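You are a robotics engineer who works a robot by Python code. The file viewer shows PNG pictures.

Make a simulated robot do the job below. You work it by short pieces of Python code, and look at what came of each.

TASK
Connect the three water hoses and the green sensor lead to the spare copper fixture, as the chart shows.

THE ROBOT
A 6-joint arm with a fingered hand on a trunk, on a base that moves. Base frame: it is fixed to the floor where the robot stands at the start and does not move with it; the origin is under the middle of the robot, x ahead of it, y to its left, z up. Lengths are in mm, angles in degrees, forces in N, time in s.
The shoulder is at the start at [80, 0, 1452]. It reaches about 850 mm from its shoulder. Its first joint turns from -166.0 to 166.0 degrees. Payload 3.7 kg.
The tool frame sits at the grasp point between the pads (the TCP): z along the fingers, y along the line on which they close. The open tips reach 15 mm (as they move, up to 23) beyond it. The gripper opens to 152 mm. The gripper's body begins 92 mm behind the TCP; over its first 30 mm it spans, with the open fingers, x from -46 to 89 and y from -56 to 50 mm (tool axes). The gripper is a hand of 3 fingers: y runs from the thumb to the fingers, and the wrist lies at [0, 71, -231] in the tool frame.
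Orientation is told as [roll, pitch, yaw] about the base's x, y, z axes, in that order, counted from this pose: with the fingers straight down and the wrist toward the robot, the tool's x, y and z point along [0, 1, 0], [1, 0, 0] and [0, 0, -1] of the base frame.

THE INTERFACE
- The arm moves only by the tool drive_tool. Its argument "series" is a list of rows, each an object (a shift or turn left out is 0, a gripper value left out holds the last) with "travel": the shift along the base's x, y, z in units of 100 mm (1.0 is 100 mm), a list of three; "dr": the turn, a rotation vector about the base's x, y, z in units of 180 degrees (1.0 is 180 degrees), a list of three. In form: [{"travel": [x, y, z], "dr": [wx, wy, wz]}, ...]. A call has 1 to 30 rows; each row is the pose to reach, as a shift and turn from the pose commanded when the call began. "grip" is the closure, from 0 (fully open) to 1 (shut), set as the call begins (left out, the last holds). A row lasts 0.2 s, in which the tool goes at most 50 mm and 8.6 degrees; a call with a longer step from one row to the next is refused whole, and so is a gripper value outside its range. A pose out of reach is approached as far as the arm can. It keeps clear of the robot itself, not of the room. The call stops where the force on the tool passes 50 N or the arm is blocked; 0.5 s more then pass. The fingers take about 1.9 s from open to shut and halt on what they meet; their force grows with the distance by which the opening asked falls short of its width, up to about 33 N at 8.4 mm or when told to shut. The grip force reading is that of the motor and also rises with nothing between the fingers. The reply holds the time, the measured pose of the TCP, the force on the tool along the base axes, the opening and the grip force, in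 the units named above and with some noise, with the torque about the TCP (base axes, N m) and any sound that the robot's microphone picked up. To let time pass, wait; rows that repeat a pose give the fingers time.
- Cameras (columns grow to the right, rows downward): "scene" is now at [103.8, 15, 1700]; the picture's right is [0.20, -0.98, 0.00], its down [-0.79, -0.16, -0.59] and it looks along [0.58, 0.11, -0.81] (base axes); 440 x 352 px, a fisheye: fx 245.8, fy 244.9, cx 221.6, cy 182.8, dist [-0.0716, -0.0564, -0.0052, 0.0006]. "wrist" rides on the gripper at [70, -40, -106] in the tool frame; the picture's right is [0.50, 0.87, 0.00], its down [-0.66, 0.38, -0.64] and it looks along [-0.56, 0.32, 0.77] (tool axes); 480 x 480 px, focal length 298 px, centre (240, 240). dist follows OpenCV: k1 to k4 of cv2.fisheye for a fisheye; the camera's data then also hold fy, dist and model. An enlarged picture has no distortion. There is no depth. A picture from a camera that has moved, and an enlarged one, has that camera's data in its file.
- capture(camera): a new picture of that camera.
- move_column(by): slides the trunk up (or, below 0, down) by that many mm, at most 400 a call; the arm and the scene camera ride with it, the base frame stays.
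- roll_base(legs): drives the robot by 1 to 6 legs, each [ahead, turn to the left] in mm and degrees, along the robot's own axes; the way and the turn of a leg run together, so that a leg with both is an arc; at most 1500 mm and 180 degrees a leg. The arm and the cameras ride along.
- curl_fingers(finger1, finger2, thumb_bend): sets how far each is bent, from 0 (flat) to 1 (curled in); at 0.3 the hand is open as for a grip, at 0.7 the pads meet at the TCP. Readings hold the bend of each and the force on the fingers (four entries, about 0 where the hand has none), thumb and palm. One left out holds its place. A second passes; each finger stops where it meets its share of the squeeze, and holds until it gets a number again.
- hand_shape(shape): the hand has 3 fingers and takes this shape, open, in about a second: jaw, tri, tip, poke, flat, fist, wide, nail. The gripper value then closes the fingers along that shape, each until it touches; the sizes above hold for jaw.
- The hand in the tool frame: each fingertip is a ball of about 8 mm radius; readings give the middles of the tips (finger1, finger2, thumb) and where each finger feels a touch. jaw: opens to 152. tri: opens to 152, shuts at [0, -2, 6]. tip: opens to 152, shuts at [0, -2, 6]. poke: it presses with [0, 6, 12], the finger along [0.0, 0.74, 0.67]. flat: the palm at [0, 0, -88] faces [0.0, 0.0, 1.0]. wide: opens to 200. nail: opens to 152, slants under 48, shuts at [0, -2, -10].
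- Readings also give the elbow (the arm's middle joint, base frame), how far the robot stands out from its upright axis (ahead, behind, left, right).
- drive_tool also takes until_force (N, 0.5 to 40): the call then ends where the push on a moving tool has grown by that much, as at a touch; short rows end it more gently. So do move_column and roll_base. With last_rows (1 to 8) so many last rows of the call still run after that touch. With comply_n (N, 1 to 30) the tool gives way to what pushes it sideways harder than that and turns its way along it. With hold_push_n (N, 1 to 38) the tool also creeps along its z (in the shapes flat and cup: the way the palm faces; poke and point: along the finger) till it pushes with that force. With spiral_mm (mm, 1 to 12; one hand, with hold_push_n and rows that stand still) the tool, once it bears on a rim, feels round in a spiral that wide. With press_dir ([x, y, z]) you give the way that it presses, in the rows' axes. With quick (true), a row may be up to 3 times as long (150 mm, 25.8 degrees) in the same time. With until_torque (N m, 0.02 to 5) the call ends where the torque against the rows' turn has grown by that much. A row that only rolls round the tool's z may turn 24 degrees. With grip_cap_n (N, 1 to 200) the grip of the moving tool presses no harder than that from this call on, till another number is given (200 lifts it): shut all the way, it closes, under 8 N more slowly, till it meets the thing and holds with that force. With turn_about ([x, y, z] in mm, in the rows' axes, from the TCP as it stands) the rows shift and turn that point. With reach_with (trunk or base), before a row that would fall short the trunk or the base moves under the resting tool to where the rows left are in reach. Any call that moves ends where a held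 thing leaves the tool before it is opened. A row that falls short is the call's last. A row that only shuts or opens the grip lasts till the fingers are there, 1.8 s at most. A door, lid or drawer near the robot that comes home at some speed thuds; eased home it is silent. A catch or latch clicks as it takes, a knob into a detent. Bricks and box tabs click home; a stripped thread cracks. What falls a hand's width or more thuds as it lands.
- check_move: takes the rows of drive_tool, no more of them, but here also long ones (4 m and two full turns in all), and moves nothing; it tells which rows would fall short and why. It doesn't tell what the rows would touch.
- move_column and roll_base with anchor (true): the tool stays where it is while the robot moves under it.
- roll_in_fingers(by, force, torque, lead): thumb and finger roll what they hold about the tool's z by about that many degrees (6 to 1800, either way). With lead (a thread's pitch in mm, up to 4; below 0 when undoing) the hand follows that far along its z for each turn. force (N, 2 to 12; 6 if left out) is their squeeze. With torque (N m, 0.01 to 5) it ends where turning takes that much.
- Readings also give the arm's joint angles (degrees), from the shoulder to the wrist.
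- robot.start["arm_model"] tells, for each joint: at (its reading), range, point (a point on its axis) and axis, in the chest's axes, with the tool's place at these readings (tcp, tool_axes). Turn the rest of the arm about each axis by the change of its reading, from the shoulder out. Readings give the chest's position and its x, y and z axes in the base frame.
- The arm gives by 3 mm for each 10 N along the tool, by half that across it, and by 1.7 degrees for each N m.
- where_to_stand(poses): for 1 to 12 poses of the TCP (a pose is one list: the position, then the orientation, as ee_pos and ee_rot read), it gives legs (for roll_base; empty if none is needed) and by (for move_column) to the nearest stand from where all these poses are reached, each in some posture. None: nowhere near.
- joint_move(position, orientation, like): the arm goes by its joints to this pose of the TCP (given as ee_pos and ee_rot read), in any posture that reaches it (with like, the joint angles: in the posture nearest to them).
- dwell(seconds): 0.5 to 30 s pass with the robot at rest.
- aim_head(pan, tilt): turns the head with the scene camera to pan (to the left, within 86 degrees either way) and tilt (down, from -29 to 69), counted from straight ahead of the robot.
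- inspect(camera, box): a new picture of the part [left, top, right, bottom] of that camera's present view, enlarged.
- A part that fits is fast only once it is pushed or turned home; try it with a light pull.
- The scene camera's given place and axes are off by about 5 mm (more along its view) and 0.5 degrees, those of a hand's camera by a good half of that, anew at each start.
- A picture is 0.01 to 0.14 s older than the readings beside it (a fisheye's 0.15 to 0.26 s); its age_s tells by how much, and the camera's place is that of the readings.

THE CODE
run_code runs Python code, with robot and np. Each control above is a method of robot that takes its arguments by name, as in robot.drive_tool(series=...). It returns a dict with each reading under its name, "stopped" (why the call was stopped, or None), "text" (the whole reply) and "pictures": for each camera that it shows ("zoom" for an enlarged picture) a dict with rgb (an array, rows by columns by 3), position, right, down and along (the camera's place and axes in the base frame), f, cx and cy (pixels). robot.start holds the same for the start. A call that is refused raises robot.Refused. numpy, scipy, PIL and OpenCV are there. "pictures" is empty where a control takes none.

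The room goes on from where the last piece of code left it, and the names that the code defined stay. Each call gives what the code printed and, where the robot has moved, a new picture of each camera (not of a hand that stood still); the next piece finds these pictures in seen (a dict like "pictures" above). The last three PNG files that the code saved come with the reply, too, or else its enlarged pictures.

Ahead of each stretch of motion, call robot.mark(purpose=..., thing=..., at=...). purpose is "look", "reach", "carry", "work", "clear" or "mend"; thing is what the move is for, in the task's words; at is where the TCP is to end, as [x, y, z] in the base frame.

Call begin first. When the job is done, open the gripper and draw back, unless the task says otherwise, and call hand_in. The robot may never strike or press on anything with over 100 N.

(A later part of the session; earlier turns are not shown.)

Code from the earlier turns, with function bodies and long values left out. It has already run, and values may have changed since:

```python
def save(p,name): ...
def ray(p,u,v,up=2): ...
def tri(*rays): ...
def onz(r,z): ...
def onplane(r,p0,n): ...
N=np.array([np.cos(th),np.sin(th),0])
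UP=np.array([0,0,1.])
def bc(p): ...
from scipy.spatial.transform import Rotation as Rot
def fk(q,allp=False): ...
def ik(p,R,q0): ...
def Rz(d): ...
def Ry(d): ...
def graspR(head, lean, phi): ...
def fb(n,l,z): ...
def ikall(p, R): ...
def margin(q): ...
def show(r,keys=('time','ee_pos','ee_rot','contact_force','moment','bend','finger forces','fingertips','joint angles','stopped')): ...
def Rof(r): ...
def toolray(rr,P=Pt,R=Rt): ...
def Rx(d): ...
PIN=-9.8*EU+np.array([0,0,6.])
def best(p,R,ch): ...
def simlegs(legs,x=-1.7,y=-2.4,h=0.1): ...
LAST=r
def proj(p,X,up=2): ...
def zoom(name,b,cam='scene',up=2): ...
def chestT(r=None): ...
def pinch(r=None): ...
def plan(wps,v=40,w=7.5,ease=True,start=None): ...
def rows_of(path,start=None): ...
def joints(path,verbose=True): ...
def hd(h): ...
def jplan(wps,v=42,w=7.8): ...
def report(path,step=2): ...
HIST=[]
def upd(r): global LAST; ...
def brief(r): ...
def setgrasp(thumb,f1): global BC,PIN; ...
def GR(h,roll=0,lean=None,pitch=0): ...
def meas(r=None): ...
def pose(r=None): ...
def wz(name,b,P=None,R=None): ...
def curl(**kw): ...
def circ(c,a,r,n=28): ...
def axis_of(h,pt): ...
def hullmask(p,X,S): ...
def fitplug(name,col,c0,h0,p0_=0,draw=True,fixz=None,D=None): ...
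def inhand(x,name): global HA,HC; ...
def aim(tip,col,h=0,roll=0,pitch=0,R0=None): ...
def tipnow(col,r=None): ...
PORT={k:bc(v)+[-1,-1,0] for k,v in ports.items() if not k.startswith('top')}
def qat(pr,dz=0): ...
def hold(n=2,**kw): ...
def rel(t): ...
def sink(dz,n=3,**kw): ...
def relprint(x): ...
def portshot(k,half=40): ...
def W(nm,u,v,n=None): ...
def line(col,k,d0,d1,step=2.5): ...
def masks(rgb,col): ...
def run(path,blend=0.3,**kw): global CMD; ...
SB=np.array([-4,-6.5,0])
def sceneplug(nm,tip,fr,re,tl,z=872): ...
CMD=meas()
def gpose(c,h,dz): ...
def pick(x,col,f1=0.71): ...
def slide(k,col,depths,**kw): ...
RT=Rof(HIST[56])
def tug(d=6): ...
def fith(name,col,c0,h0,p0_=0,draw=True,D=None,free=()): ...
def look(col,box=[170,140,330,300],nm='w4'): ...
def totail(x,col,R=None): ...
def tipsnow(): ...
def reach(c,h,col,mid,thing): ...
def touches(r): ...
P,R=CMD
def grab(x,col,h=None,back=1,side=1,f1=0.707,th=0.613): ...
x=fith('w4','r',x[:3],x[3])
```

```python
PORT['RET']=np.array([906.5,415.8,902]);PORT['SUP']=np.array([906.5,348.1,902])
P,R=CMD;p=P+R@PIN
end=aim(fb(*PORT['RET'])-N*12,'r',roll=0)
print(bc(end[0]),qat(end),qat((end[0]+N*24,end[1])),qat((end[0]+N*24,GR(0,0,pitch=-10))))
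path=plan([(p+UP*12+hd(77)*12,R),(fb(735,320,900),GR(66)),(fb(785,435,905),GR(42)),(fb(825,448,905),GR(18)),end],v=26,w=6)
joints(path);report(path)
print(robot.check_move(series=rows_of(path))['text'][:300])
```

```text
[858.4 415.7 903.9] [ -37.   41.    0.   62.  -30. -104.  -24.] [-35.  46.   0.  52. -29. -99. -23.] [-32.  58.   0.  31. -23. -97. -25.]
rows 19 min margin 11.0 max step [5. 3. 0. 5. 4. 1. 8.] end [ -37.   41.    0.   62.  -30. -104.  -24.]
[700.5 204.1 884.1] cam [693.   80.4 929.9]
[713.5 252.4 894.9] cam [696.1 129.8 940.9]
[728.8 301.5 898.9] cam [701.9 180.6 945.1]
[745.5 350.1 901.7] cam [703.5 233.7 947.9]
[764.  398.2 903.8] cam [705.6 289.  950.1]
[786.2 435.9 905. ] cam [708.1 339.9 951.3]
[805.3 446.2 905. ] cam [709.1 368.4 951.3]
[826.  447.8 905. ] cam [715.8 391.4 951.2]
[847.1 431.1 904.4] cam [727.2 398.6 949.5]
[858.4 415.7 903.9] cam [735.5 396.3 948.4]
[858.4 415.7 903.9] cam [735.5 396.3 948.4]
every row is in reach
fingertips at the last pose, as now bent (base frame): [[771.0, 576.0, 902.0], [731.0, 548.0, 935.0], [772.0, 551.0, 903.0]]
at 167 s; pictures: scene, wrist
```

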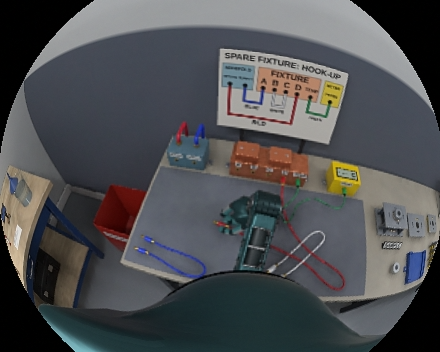

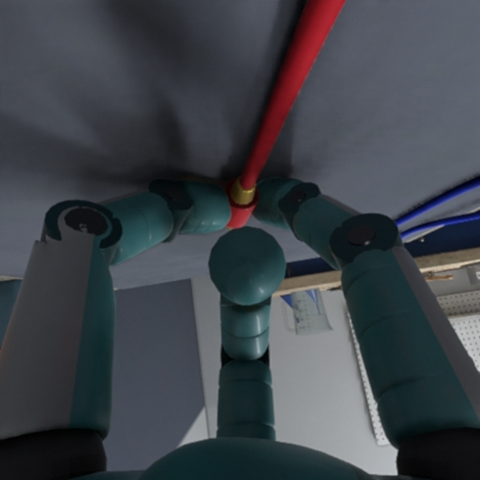

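```python
robot.mark(purpose='carry',thing='red hose plug to manifold RETURN',at=list(path[-1][0]))
r=run(path)
x=look('r')
zoom('s1',[120,130,380,320])
```

```text
t 167.7 pinch [706.7 225.7 888.8] F(nlz) [0.2 0.7 1.1] M [0.02, 0.0, 0.01] ff [0.0, 0.1, 0.0, 0.0, 0.1, 0.0] bend [0.75, 1.0, 0.62] tips [[-2.0, -0.6, 1.6], [17.8, -10.5, -45.8], [0.1, -19.4, -0.1]] stop stopped in row 4: the held thing left the tool; the commanded pose is now the measured one
   > joints allow a turn about the tool's z of: [30.0, -40.0]
   > stopped in row 4: the held thing left the tool; the commanded pose is now the measured one
   off cmd [-155.2 -185.3  -15.1] [-0.1  0.3 75.7]
fit centre [710.9 209.1 926.6] head 86.6 pitch -45.9 loss 0 {}
tips rel plug [array([ 37.5,   1.8, -30. ]), array([-12.2,   2.7,  -5.5]), array([ 35.2,  -7.5, -37.5])]
in hand: off [-14.6  -8.3  38. ] yaw 11.5 pitch -46.5
nose tip [712.1 229.6 905.4]
at 168 s; pictures: scene, wrist, w4.png, s1.png
```

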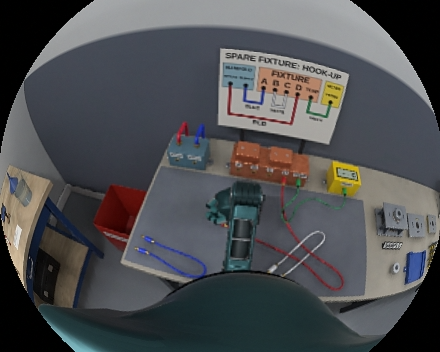

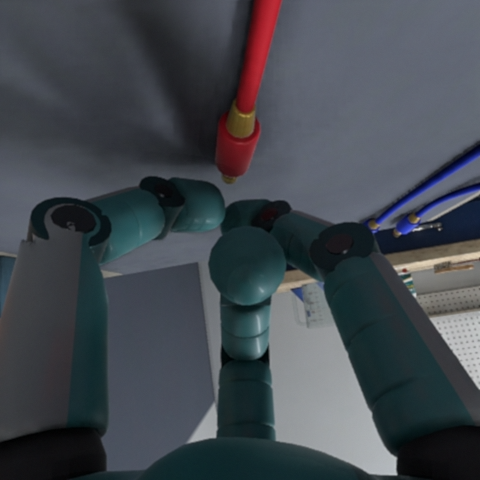

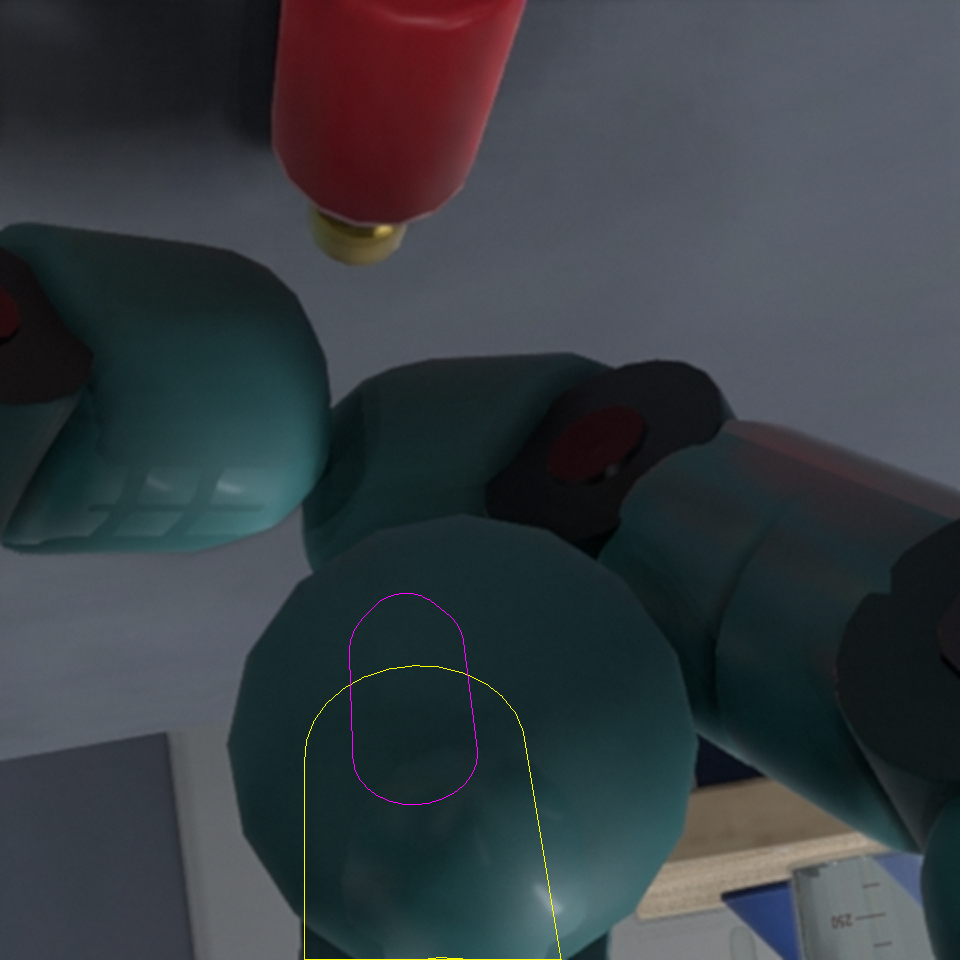

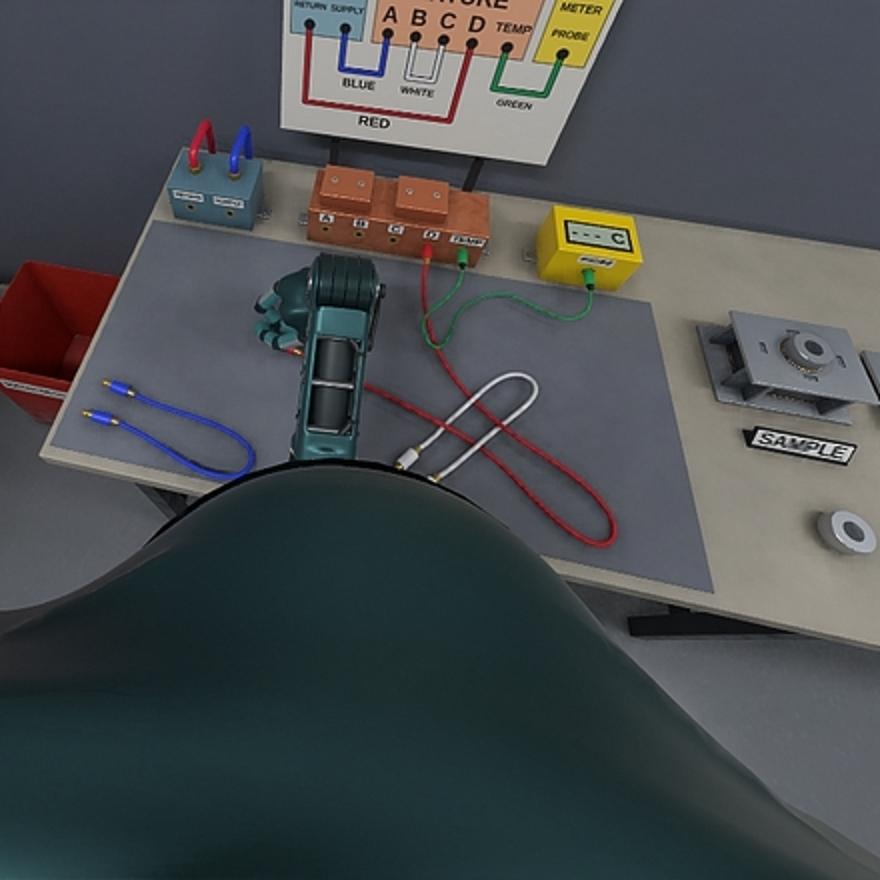

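```python
robot.mark(purpose='mend',thing='red hose plug',at=list(CMD[0]))
curl(finger1=0.615,thumb_bend=0.6)
wz('w3',[150,60,330,240]);x=fith('w3','r',fb(702,208,872),77);relprint(x)
for i in range(18,30):
    r=HIST[i];print(i,r['time'],r.get('bend'),r.get('finger forces'),r.get('fingertips'),touches(r),'z %.1f'%pinch(r)[2])
```

```text
t 168.8 pinch [706.3 229.  889.4] F(nlz) [-0.1  0.2 -0.1] M [0.02, 0.01, -0.03] ff [0.1, 0.1, 0.0, 0.0, 0.0, 0.0] bend [0.62, 1.0, 0.62] tips [[21.6, 12.3, 6.6], [17.8, -10.5, -45.8], [-0.2, -20.7, 0.2]] stop None
fit centre [704.1 207.6 871.3] head 74.5 pitch 0.7 loss 5954 {}
tips rel plug [array([14. , 24.5, 16.4]), array([-19.7,  -7.2,  49.8]), array([ 17.4, -15.4,  17.1])]
18 44.1 [0.64, 0.65, 0.64] [0.0, 0.0, 0.0, 0.0, 0.1, 0.0] [[16.5, 10.4, 6.0], [-16.0, 8.9, 6.3], [0.4, -19.3, 6.7]] [None, None, None] z 876.6
19 45.8 [0.64, 0.65, 0.64] [0.0, 0.1, 0.0, 0.0, 1.4, 0.0] [[16.5, 10.4, 6.0], [-16.0, 8.9, 6.3], [0.8, -17.8, 6.5]] [None, None, [5.0, -20.2, 15.3]] z 874.2
20 47.5 [0.69, 0.71, 0.66] [22.4, 17.2, 0.0, 0.0, 22.9, 0.0] [[11.3, 7.4, 4.3], [-6.5, 4.8, 2.0], [-0.6, -12.1, 2.6]] [[10.2, 2.2, 6.7], [-4.4, 4.8, 12.4], [3.0, -8.8, 5.3]] z 873.7
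21 48.4 [0.68, 0.71, 0.66] [22.3, 11.2, 0.0, 0.1, 22.5, 0.0] [[11.9, 7.1, 4.4], [-6.5, 4.8, 2.0], [-0.6, -12.1, 2.6]] [[11.2, 1.4, 6.9], [-4.2, 3.3, 12.1], [3.0, -8.9, 6.1]] z 873.8
22 49.7 [0.68, 0.71, 0.67] [21.9, 11.3, 0.0, 0.0, 20.2, 0.0] [[12.6, 7.1, 5.0], [-6.2, 3.8, 2.4], [-0.1, -10.5, 3.0]] [[11.6, 1.8, 10.8], [-3.8, 1.6, 11.4], [3.7, -8.4, 8.7]] z 888.3
23 50.9 [0.68, 0.72, 0.67] [21.1, 10.5, 0.0, 0.0, 24.1, 0.0] [[12.6, 7.1, 5.0], [-5.5, 3.4, 1.8], [-0.1, -10.5, 3.0]] [[11.9, 1.2, 11.9], [-3.6, -0.3, 10.3], [3.7, -9.4, 9.8]] z 877.8
24 52.0 [0.66, 0.7, 0.65] [0.0, 0.0, 0.0, 0.0, 0.8, 0.0] [[15.6, 8.9, 5.2], [-8.6, 5.8, 2.8], [-0.4, -12.7, 3.4]] [None, None, [4.5, -10.2, 6.7]] z 877.4
25 53.2 [0.62, 0.62, 0.62] [0.0, 0.0, 0.0, 0.0, 0.1, 0.0] [[19.9, 11.4, 6.1], [-20.5, 11.2, 5.5], [-0.6, -22.0, 6.2]] [None, None, None] z 881.5
26 54.6 [0.63, 0.65, 0.65] [0.0, 0.1, 0.0, 0.0, 1.0, 0.0] [[18.9, 11.6, 6.7], [-16.5, 8.5, 6.1], [0.1, -20.1, 7.0]] [None, None, [4.2, -22.7, 15.0]] z 875.2
27 56.3 [0.69, 0.75, 0.67] [14.4, 0.1, 0.0, 0.0, 17.1, 0.0] [[11.5, 6.4, 5.4], [-1.9, 0.4, -0.5], [-0.6, -11.3, 3.6]] [[8.7, -0.1, 9.9], None, [2.6, -8.5, 7.4]] z 876.9
28 57.4 [0.68, 0.76, 0.66] [0.0, 0.0, 0.1, 0.1, 0.0, 0.0] [[11.5, 6.4, 5.4], [1.9, -1.2, -3.3], [-0.6, -11.3, 3.6]] [None, None, None] z 877.1
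29 59.7 [0.7, 0.94, 0.68] [11.5, 0.1, 0.0, 0.0, 12.2, 0.0] [[8.4, 4.9, 4.1], [19.8, -10.6, -34.9], [-0.5, -13.2, 6.2]] [[9.1, 0.7, 11.1], None, [4.7, -12.0, 13.2]] z 903.2
at 169 s; pictures: scene, wrist, w3.png
```

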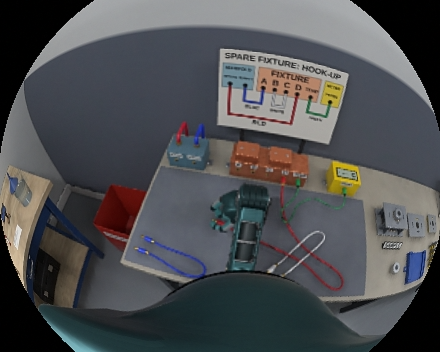

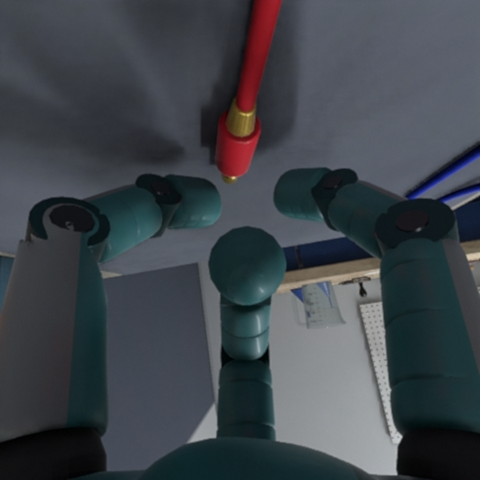

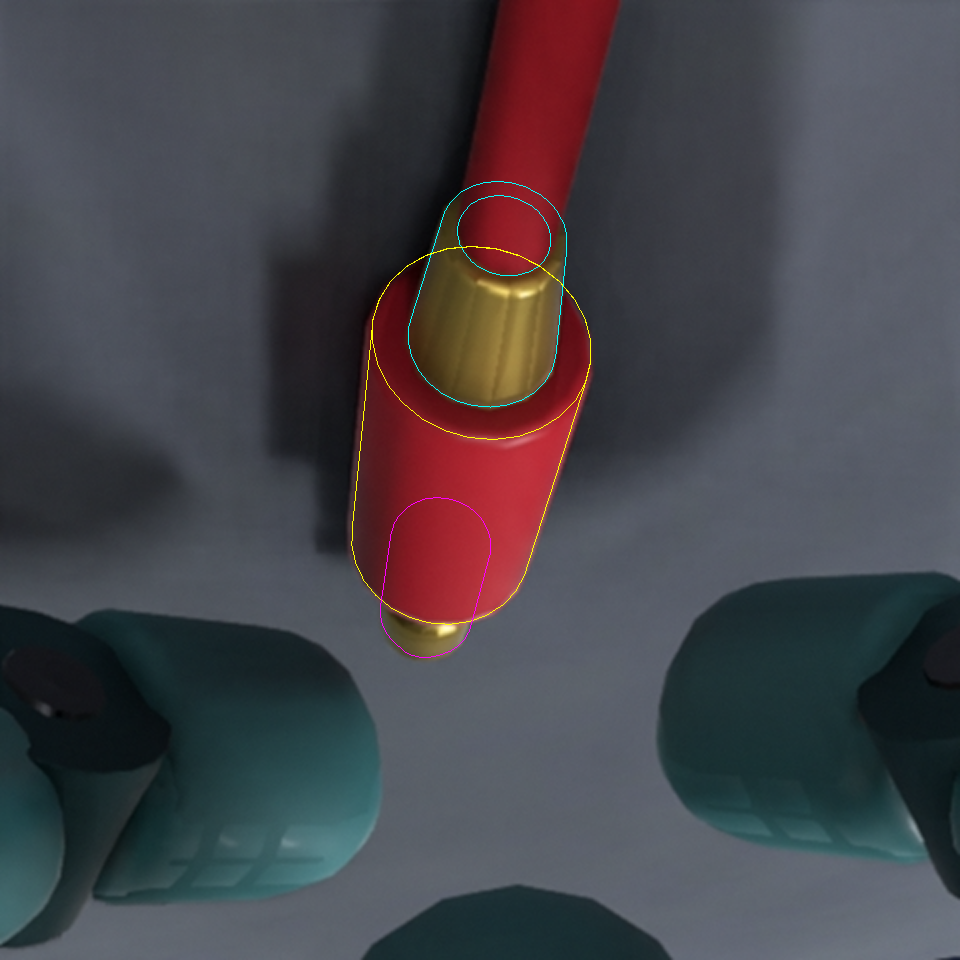

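```python
def descend(x,h=None,back=0,side=0):
    h=x[3] if h is None else h
    t,R=gpose(x[:3]-hd(h)*back+hd(h+90)*side,h,0)
    if np.linalg.norm((t-pinch())[:2])>8: run(plan([(t+[0,0,11],R)],v=12,w=5,ease=False))
    return run(plan([(t+[0,0,6],R),(t+[0,0,-3.5],R)],v=4,w=4,ease=False),until_force=2.3)
def wtips():
    P,R=meas();T=touches(LAST)
    print('world z: f1 %.1f th %.1f'%((P+R@np.array(LAST['fingertips'][0]))[2],(P+R@np.array(LAST['fingertips'][2]))[2]),[None if t is None else (np.array(t)-np.array(c)).round(1) for t,c in zip(T,LAST['fingertips'])])
descend(x,75.5);wtips()
curl(finger1=0.66);wtips()
curl(finger1=0.715,thumb_bend=0.615);wtips()
wz('w4',[170,120,330,280]);x=fith('w4','r',x[:3]+hd(x[3]-90)*5,x[3]-12);relprint(x);inhand(x,'w4')
```

```text
t 169.5 pinch [702.7 204.7 883.4] F(nlz) [ 0.9  0.  -0.3] M [0.0, 0.02, 0.0] ff [0.0, 0.0, 0.1, 0.1, 0.0, 0.0] bend [0.61, 1.0, 0.62] tips [[22.1, 13.2, 6.0], [17.8, -10.5, -45.8], [-0.2, -20.7, 0.2]] stop None
   > joints allow a turn about the tool's z of: [30.0, -40.0]
   off cmd [-0.8  1.6 -0.6] [-0.3 -0.2  0. ]
t 171.1 pinch [704.2 204.3 872.9] F(nlz) [-0.8  0.4  0.5] M [-0.01, 0.05, 0.0] ff [1.7, 0.0, 0.0, 0.1, 0.1, 0.0] bend [0.61, 1.0, 0.6] tips [[22.1, 13.2, 6.0], [17.8, -10.5, -45.8], [0.1, -18.3, -1.5]] stop stopped in row 4: the force on the tool changed by as much as was asked; the commanded pose now lies on the row's line, as far along as the tool got
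   > touch: [[22.5, 8.3, 16.0], -, -]
   > joints allow a turn about the tool's z of: [40.0, -40.0]
   > stopped in row 4: the force on the tool changed by as much as was asked; the commanded pose now lies on the row's line, as far along as the tool got
   off cmd [0.8 1.2 3.4] [-0.5 -0.1  0.1]
world z: f1 872.5 th 874.8 [array([ 0.4, -4.9, 10. ]), None, None]
t 172.4 pinch [704.1 204.4 872.4] F(nlz) [-0.1 -0.1  1.2] M [0.0, 0.0, 0.01] ff [0.0, 0.0, 0.0, 0.1, 0.0, 0.0] bend [0.63, 1.0, 0.6] tips [[19.1, 11.7, 5.3], [17.8, -10.5, -45.8], [0.6, -17.8, -3.9]] stop None
world z: f1 873.2 th 876.3 [None, None, None]
t 173.8 pinch [704.1 204.3 872.4] F(nlz) [-0.  -0.2  0.1] M [-0.01, -0.01, 0.02] ff [9.1, 0.0, 0.0, 0.0, 9.4, 0.0] bend [0.72, 1.0, 0.59] tips [[3.2, 2.2, 4.0], [17.8, -10.5, -45.8], [-0.4, -20.5, -1.7]] stop None
   > touch: [[4.1, -2.8, 4.3], -, [2.4, -17.0, 2.9]]
world z: f1 877.1 th 873.8 [array([ 0.9, -5. ,  0.3]), None, array([2.8, 3.5, 4.6])]
fit centre [705.1 205.2 873.5] head 78.5 pitch 0.7 loss 5294 {}
tips rel plug [array([4.6, 4.6, 4.1]), array([-39.1,  -6.4,  32.4]), array([ -4. , -17.3,   0.8])]
in hand: off [ 1.1 -0.6  0.6] yaw 2.9 pitch 1.1
at 175 s; pictures: scene, wrist, w4.png
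```

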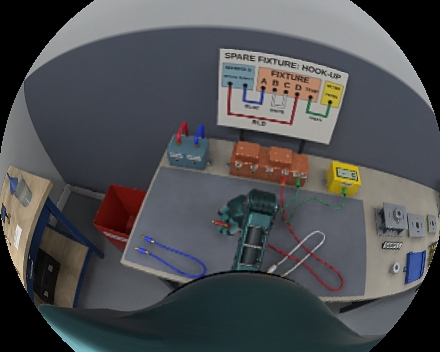

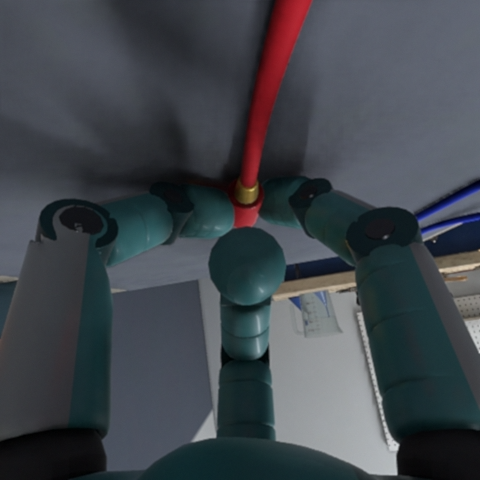

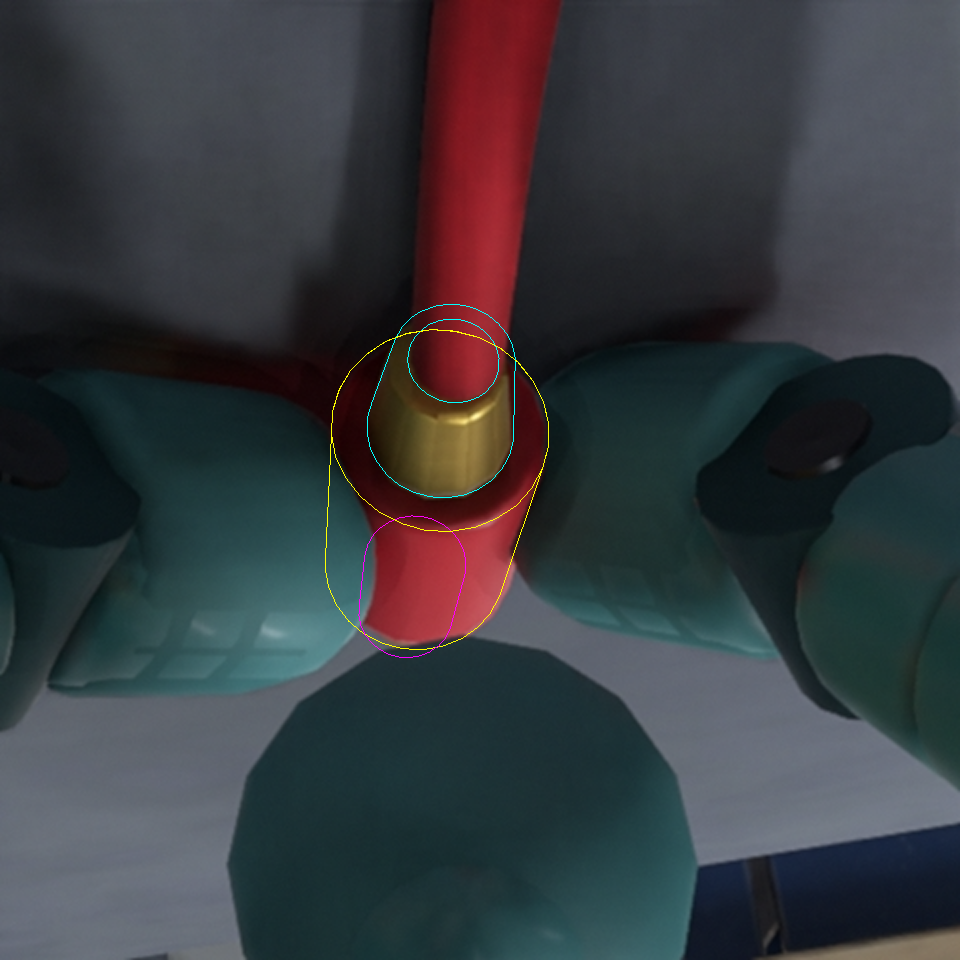

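```python
import time
for i in range(4):
    r=robot.capture(camera='wrist')
    print(r.get('time'),r.get('bend'),r.get('finger forces'),r.get('fingertips'),r.get('contact_force'), touches(r) if 'text' in r else '')
print(r['text'][:600])
```

```text
None None None None None [None, None, None]
None None None None None [None, None, None]
None None None None None [None, None, None]
None None None None None [None, None, None]
taken
at 175 s; pictures: none, as the robot has not moved
```

```python
P,R=CMD;p=P+R@PIN
robot.mark(purpose='carry',thing='red hose plug to manifold RETURN',at=list(P+UP*9+hd(75)*22))
r=run([(P+UP*u+hd(75)*d,R) for u,d in ((1.5,0),(4,1.5),(6,5),(7.5,10),(8.5,16),(9,22))]);wtips()
x=look('r',[170,120,330,280])
```

```text
t 176.0 pinch [708.9 225.4 880.2] F(nlz) [ 0.  -0.3  0. ] M [0.01, -0.03, -0.02] ff [8.0, 0.1, 0.1, 0.0, 8.0, 0.0] bend [0.66, 1.0, 0.63] tips [[12.9, 7.0, 7.0], [17.8, -10.5, -45.8], [-0.3, -15.0, -0.9]] stop None
   > touch: [[9.8, 1.6, 8.1], -, [5.3, -12.3, 7.6]]
   > joints allow a turn about the tool's z of: [30.0, -40.0]
   off cmd [-1.  -0.1 -1.7] [-0.  -0.  -0.1]
world z: f1 880.3 th 883.2 [array([-3.1, -5.4,  1.1]), None, array([5.6, 2.7, 8.5])]
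fit centre [709.8 229.1 881.4] head 78.0 pitch 2.0 loss 3425 {}
tips rel plug [array([-1.9, 12.9,  0.2]), array([-40.7,  -8. ,  33.1]), array([ -4. , -13.7,   3. ])]
in hand: off [3.6 0.7 0. ] yaw 2.4 pitch 2.5
nose tip [715.9 257.9 882.4]
at 176 s; pictures: scene, wrist, w4.png
```

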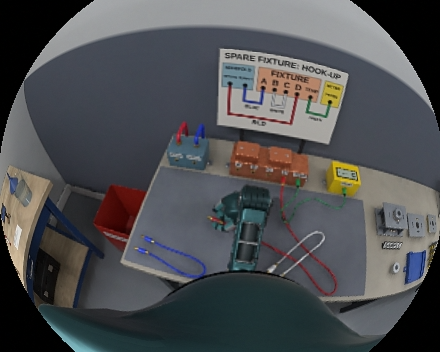

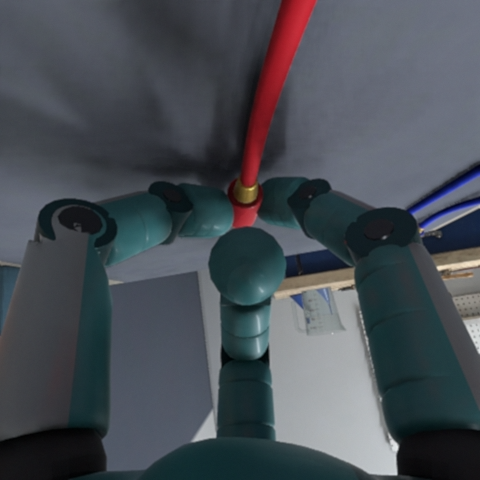

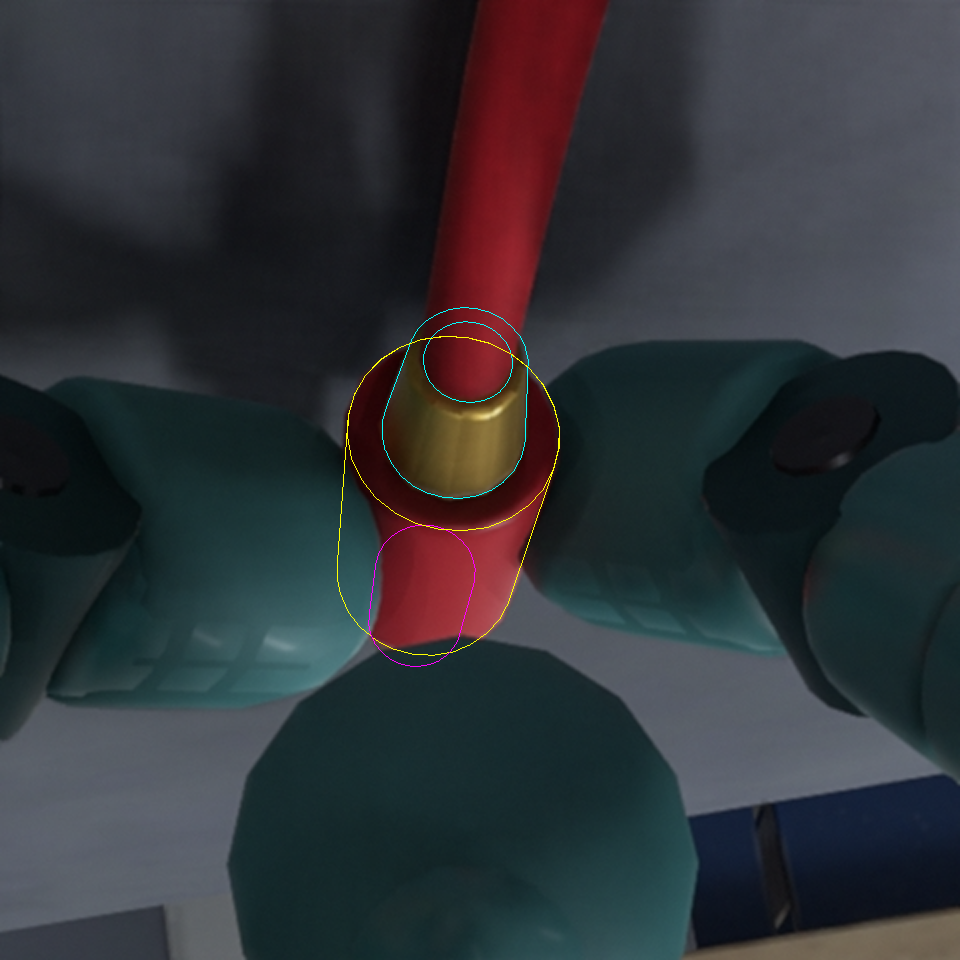

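```python
end=aim(fb(*PORT['RET'])-N*12,'r',roll=0)
print(bc(end[0]),qat(end),qat((end[0]+N*24,end[1])))
path=plan([(fb(737,320,885),GR(66)),(fb(785,432,890),GR(42)),(fb(825,445,898),GR(17)),end],v=19,w=5)
joints(path)
r=run(path);wtips()
if not r['stopped']: x=look('r')
zoom('s1',[120,130,380,320])
```

```text
[861.4 415.2 902.1] [ -36.   45.    0.   56.  -28. -105.  -23.] [-34.  50.   0.  45. -27. -99. -22.]
rows 23 min margin 10.3 max step [3. 2. 0. 4. 3. 1. 6.] end [ -36.   45.    0.   56.  -28. -105.  -23.]
t 181.1 pinch [860.3 414.8 902.9] F(nlz) [-0.2  0.2  0.5] M [0.01, -0.04, 0.04] ff [8.0, 0.1, 0.0, 0.0, 8.4, 0.1] bend [0.66, 1.0, 0.63] tips [[12.9, 7.0, 7.0], [17.8, -10.5, -45.8], [-0.3, -15.0, -0.9]] stop None
   > touch: [[9.7, 2.1, 8.1], -, [5.3, -11.5, 7.1]]
   > joints allow a turn about the tool's z of: [200.0, -140.0]
   off cmd [-1.1 -0.4  0.7] [ 0.1  0.  -0.2]
world z: f1 903.0 th 905.8 [array([-3.2, -4.9,  1.1]), None, array([5.6, 3.5, 8. ])]
fit centre [866.7 415.8 901.4] head 2.6 pitch 0.4 loss 3622 {}
tips rel plug [array([-3.3, 13. ,  1.2]), array([-42.9,  -6.2,  35.4]), array([ -6.7, -13.5,   4. ])]
in hand: off [ 5.7  0.9 -0.8] yaw 5.1 pitch 2.9
nose tip [896.2 417.1 901.6]
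at 181 s; pictures: scene, wrist, w4.png, s1.png
```

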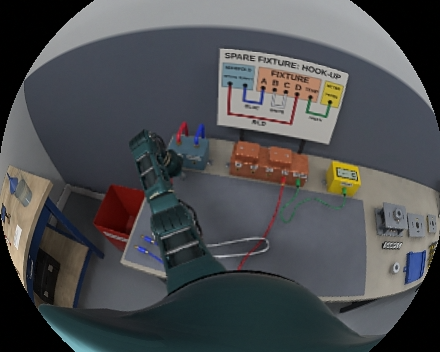

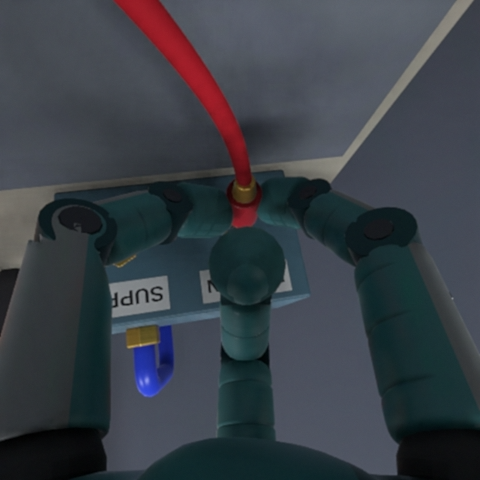

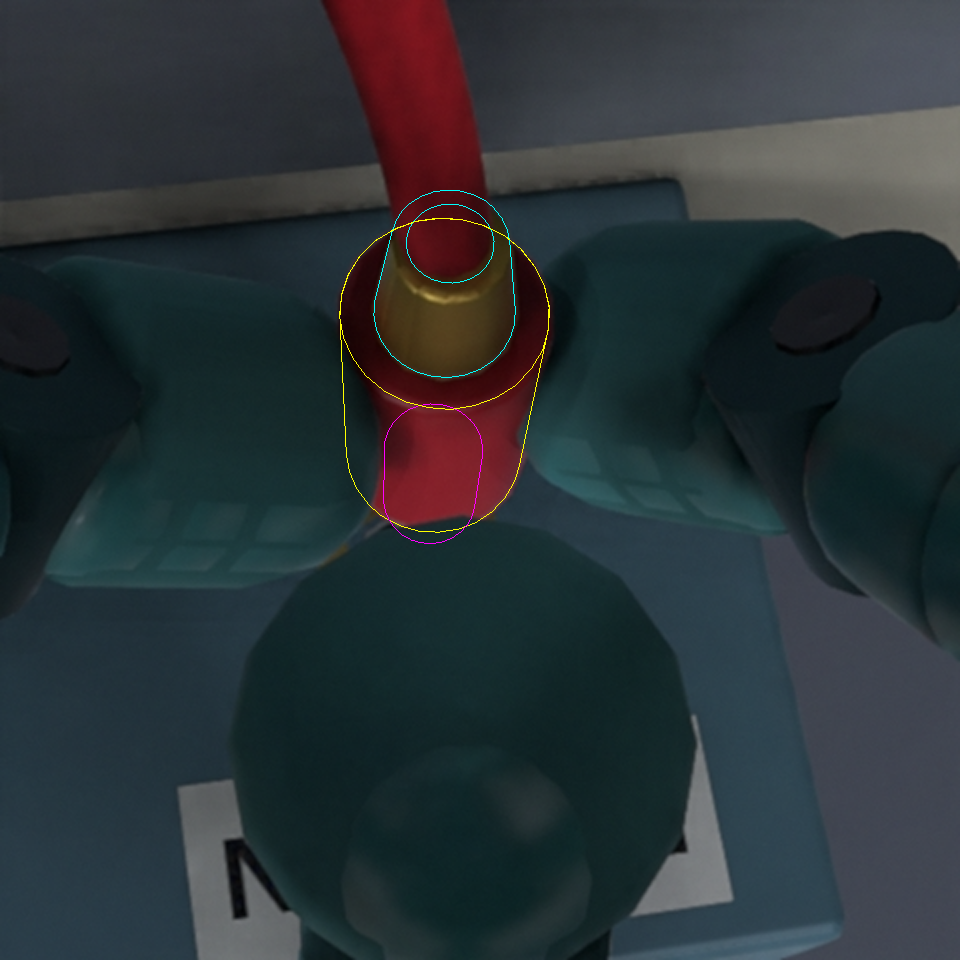

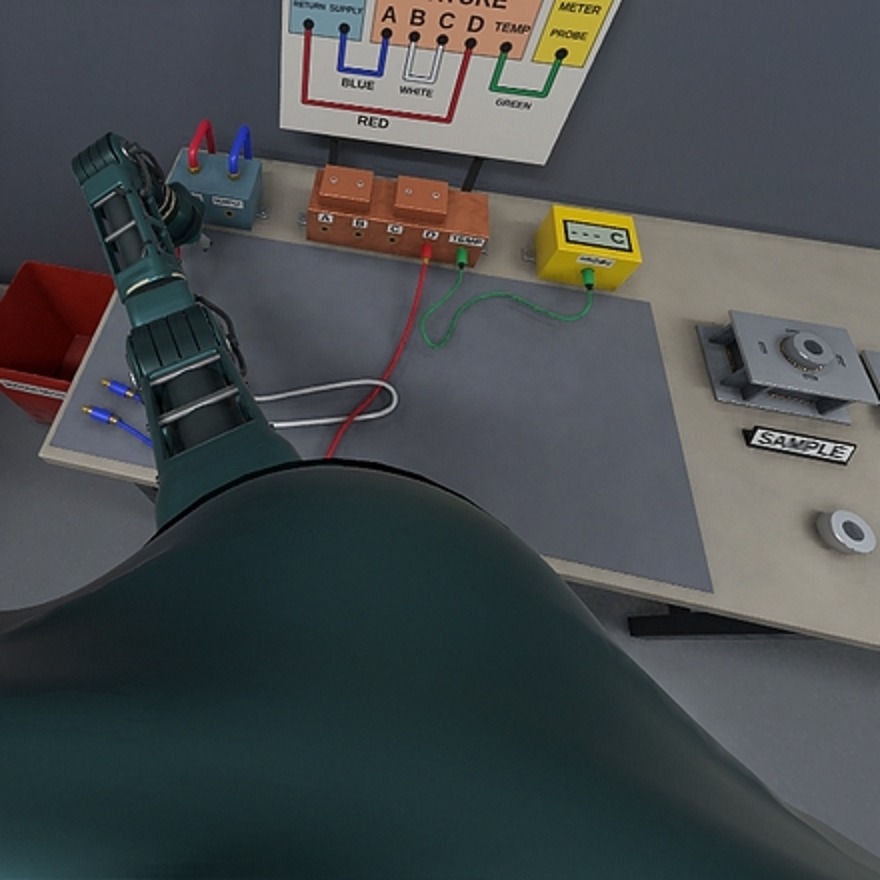

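```python
a=W('w4',178,787);b=W('w4',697,716);print(a,b,(a+b)/2-[0,0,19.1],'top right',W('w4',732,899),'box corners',W('w4',678,179),W('w4',843,920))
p=wz('w6',[90,230,190,330])
```

```text
[906.  391.3 921.7] [906.  440.8 921.7] [906.  416.1 902.6] top right [906.  440.7 939.3] box corners [906.  450.2 864.9] [906.  450.7 942.7]
at 181 s; pictures: w6.png
```

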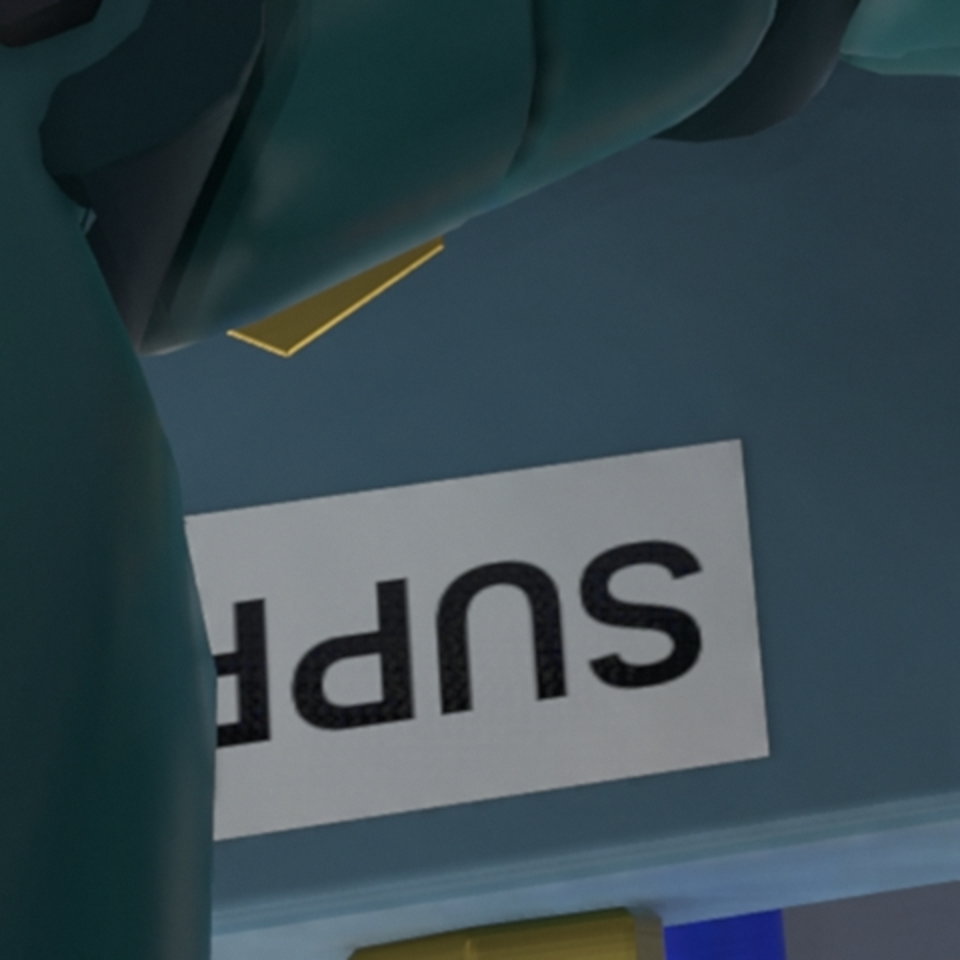

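```python
t=W('w6',288,356);v=W('w6',444,246);print(t,v,t-v,'label',W('w6',741,439),W('w6',769,756))
PORT['RET']=np.array([906,416.1,902.6]);PORT['SUP']=np.array([906,t[1],t[2]-10.45])
print(PORT['SUP'])
p,R=aim(fb(*PORT['RET'])-N*3,'r',R0=CMD[1]);print(bc(p),qat((p,R)),qat((p+N*14,R)),np.degrees(Rot.from_matrix(R@CMD[1].T).as_rotvec()))
```

```text
[906.  348.7 913.4] [906.  357.6 908.1] [-0.  -9.   5.3] label [906.  373.5 921.7] [906.  373.5 939.6]
[906.  348.7 902.9]
[867.8 415.7 903.6] [ -36.   48.    0.   51.  -27. -104.  -20.] [ -35.   51.    0.   44.  -27. -100.  -19.] [-0.1  0.4 -2.6]
at 181 s; pictures: none, as the robot has not moved
```

```python
PORT['RET'][2]=902.7
robot.mark(purpose='work',thing='red hose plug into manifold RETURN',at=list(CMD[0]+N*20))
r=slide('RET','r',(-7,-4,-2,0,2,4,6,8,10),until_force=5);wtips()
x=look('r')
```

```text
t 183.2 pinch [878.2 415.5 904.6] F(nlz) [-2.7 -1.2 -0.9] M [0.0, 0.02, -0.01] ff [7.4, 0.1, 0.1, 0.0, 8.5, 0.0] bend [0.66, 1.0, 0.63] tips [[12.9, 7.0, 7.0], [17.8, -10.5, -45.8], [-0.3, -15.0, -0.9]] stop None
   > touch: [[9.6, 2.0, 7.7], -, [5.0, -12.4, 7.2]]
   > joints allow a turn about the tool's z of: [200.0, -150.0]
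   off cmd [-2.6 -0.2  0.9] [-0.1  0.1 -0.1]
world z: f1 904.7 th 907.6 [array([-3.3, -5. ,  0.7]), None, array([5.3, 2.6, 8.1])]
fit centre [885.9 416.3 902.9] head -0.1 pitch 0.8 loss 3893 {}
tips rel plug [array([-2.8, 12.8,  1. ]), array([-41.8,  -6.4,  35.5]), array([ -6. , -13.7,   3.9])]
in hand: off [ 5.1  1.  -0.6] yaw 5.0 pitch 3.7
nose tip [915.4 416.2 903.3]
at 183 s; pictures: scene, wrist, w4.png
```

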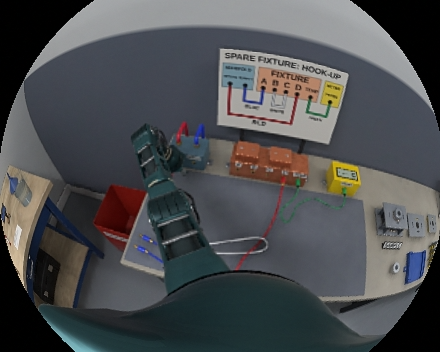

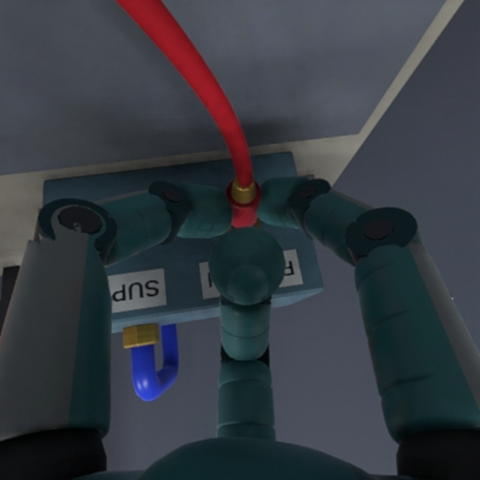

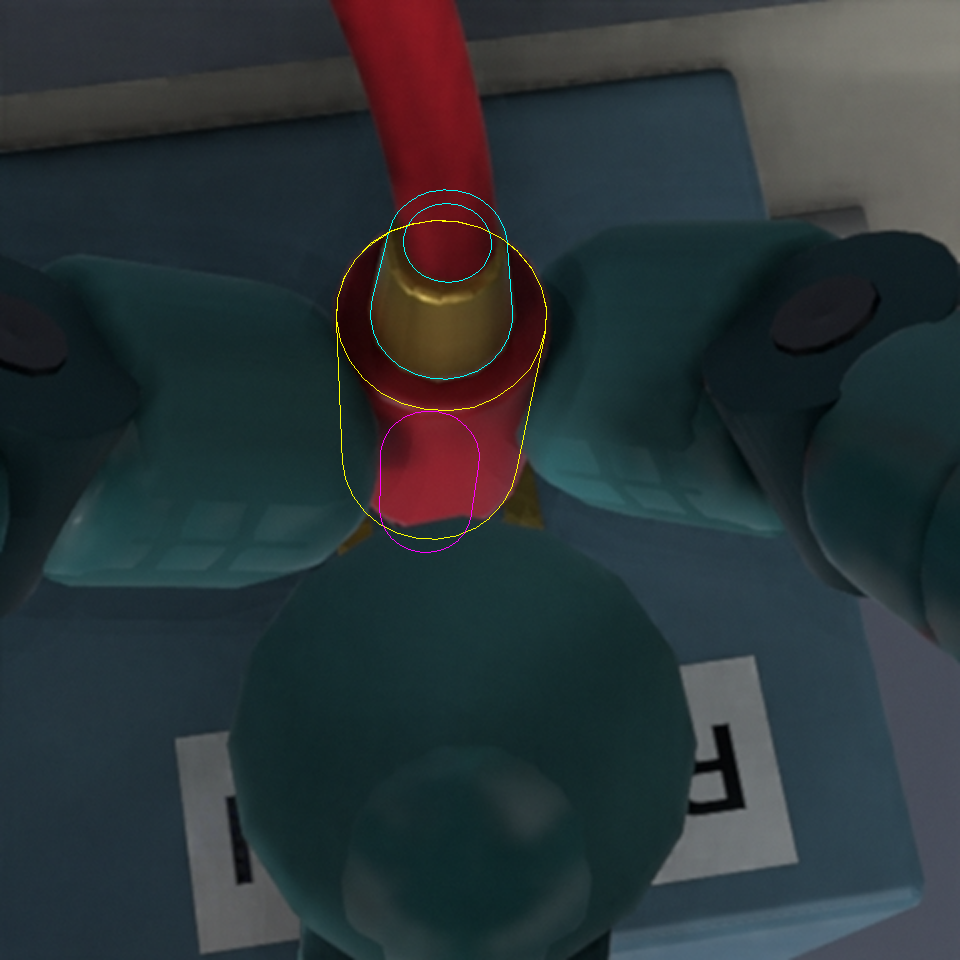

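```python
P,R=CMD
r=run([(P+N*d,R) for d in (1.5,3,3.5)],until_force=3);wtips()
wz('w4',[170,140,330,300],*meas());x=fith('w4','r',x[:3],0);relprint(x)
```

```text
t 184.8 pinch [880.7 414.3 902.4] F(nlz) [-4.1 -0.9 -0.4] M [-0.04, 0.01, 0.06] ff [7.2, 0.1, 0.1, 0.0, 8.3, 0.0] bend [0.66, 1.0, 0.63] tips [[12.9, 7.0, 7.0], [17.8, -10.5, -45.8], [-0.3, -15.0, -0.9]] stop stopped in row 3: the force on the tool changed by as much as was asked; the commanded pose now lies on the row's line, as far along as the tool got
   > touch: [[10.5, 1.1, 8.4], -, [5.2, -12.2, 6.9]]
   > joints allow a turn about the tool's z of: [200.0, -150.0]
   > stopped in row 3: the force on the tool changed by as much as was asked; the commanded pose now lies on the row's line, as far along as the tool got
   off cmd [-3.6 -1.4 -1.3] [-0.1  0.1  0.1]
world z: f1 902.5 th 905.4 [array([-2.4, -5.9,  1.4]), None, array([5.5, 2.8, 7.8])]
fit centre [885.9 414.7 902. ] head 0.4 pitch 2.7 loss 4337 {}
tips rel plug [array([-2.8, 13. ,  0.6]), array([-40.6,  -5.8,  35.2]), array([ -6.1, -13.4,   3.5])]
at 185 s; pictures: scene, wrist, w4.png
```

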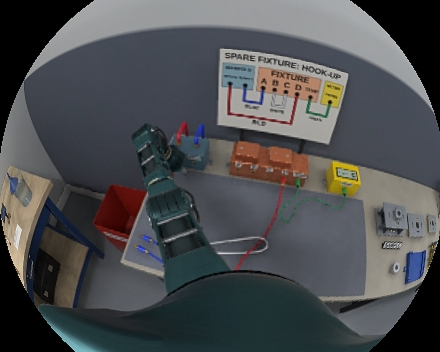

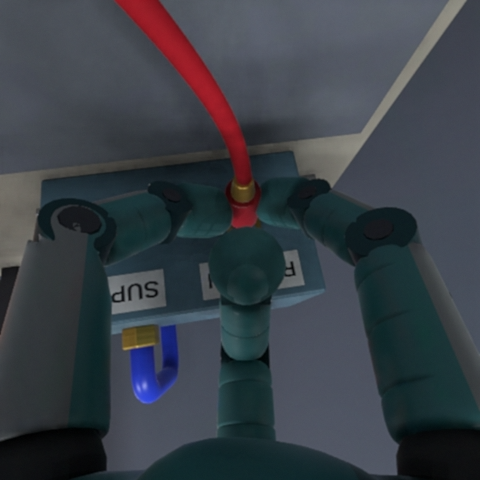

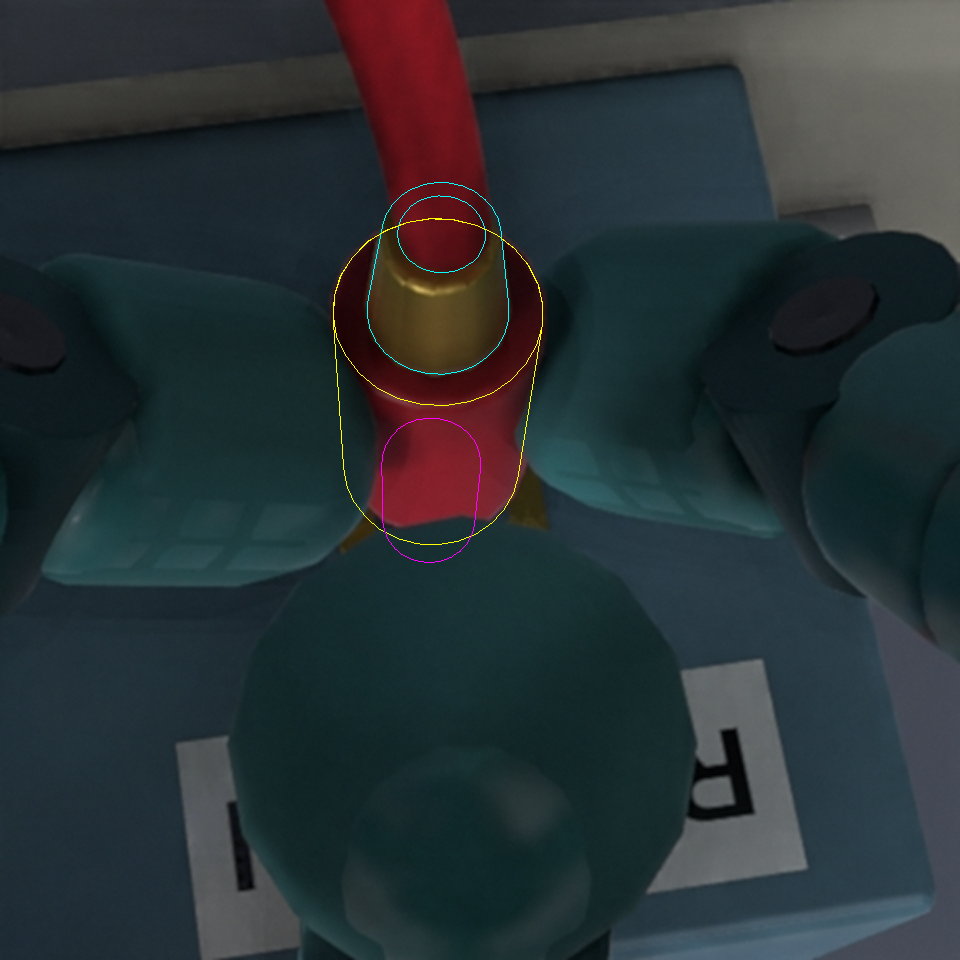

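```python
x[:3]=fb(885.7,415.7,902.0);x[3]=0;x[4]=2
print(qat((fb(863,414,900),RT)),qat((fb(882,414,904),RT)))
curl(finger1=0.625,thumb_bend=0.595)
x=totail(x,'r')
```

```text
[ -38.   49.    0.   47.  -33. -103.  -22.] [-36.  54.   0.  37. -32. -99. -20.]
t 186.0 pinch [881.3 415.2 903.5] F(nlz) [-0.5 -0.3  0.1] M [0.03, 0.02, -0.04] ff [0.0, 0.0, 0.0, 0.0, 0.1, 0.0] bend [0.62, 1.0, 0.6] tips [[20.8, 12.3, 5.8], [17.8, -10.5, -45.8], [0.0, -23.3, 1.0]] stop None
t 187.2 pinch [861.6 413.4 899.3] F(nlz) [ 0.5 -0.1  0.3] M [0.0, -0.03, 0.01] ff [0.0, 0.1, 0.0, 0.1, 0.0, 0.1] bend [0.62, 1.0, 0.6] tips [[20.8, 12.3, 5.8], [17.8, -10.5, -45.8], [-0.4, -22.3, 0.4]] stop None
   > joints allow a turn about the tool's z of: [200.0, -140.0]
   off cmd [ 0.7  0.5 -0.1] [ 0.3 -0.4 -0.1]
fit centre [884.2 412.3 902.2] head 7.6 pitch 4.1 loss 1916 {}
tips rel plug [array([-23.6,  25.6,  -5.1]), array([-58.2,   4.7,  31.8]), array([-27.4, -14.9,  -1.7])]
at 187 s; pictures: scene, wrist, w5.png
```

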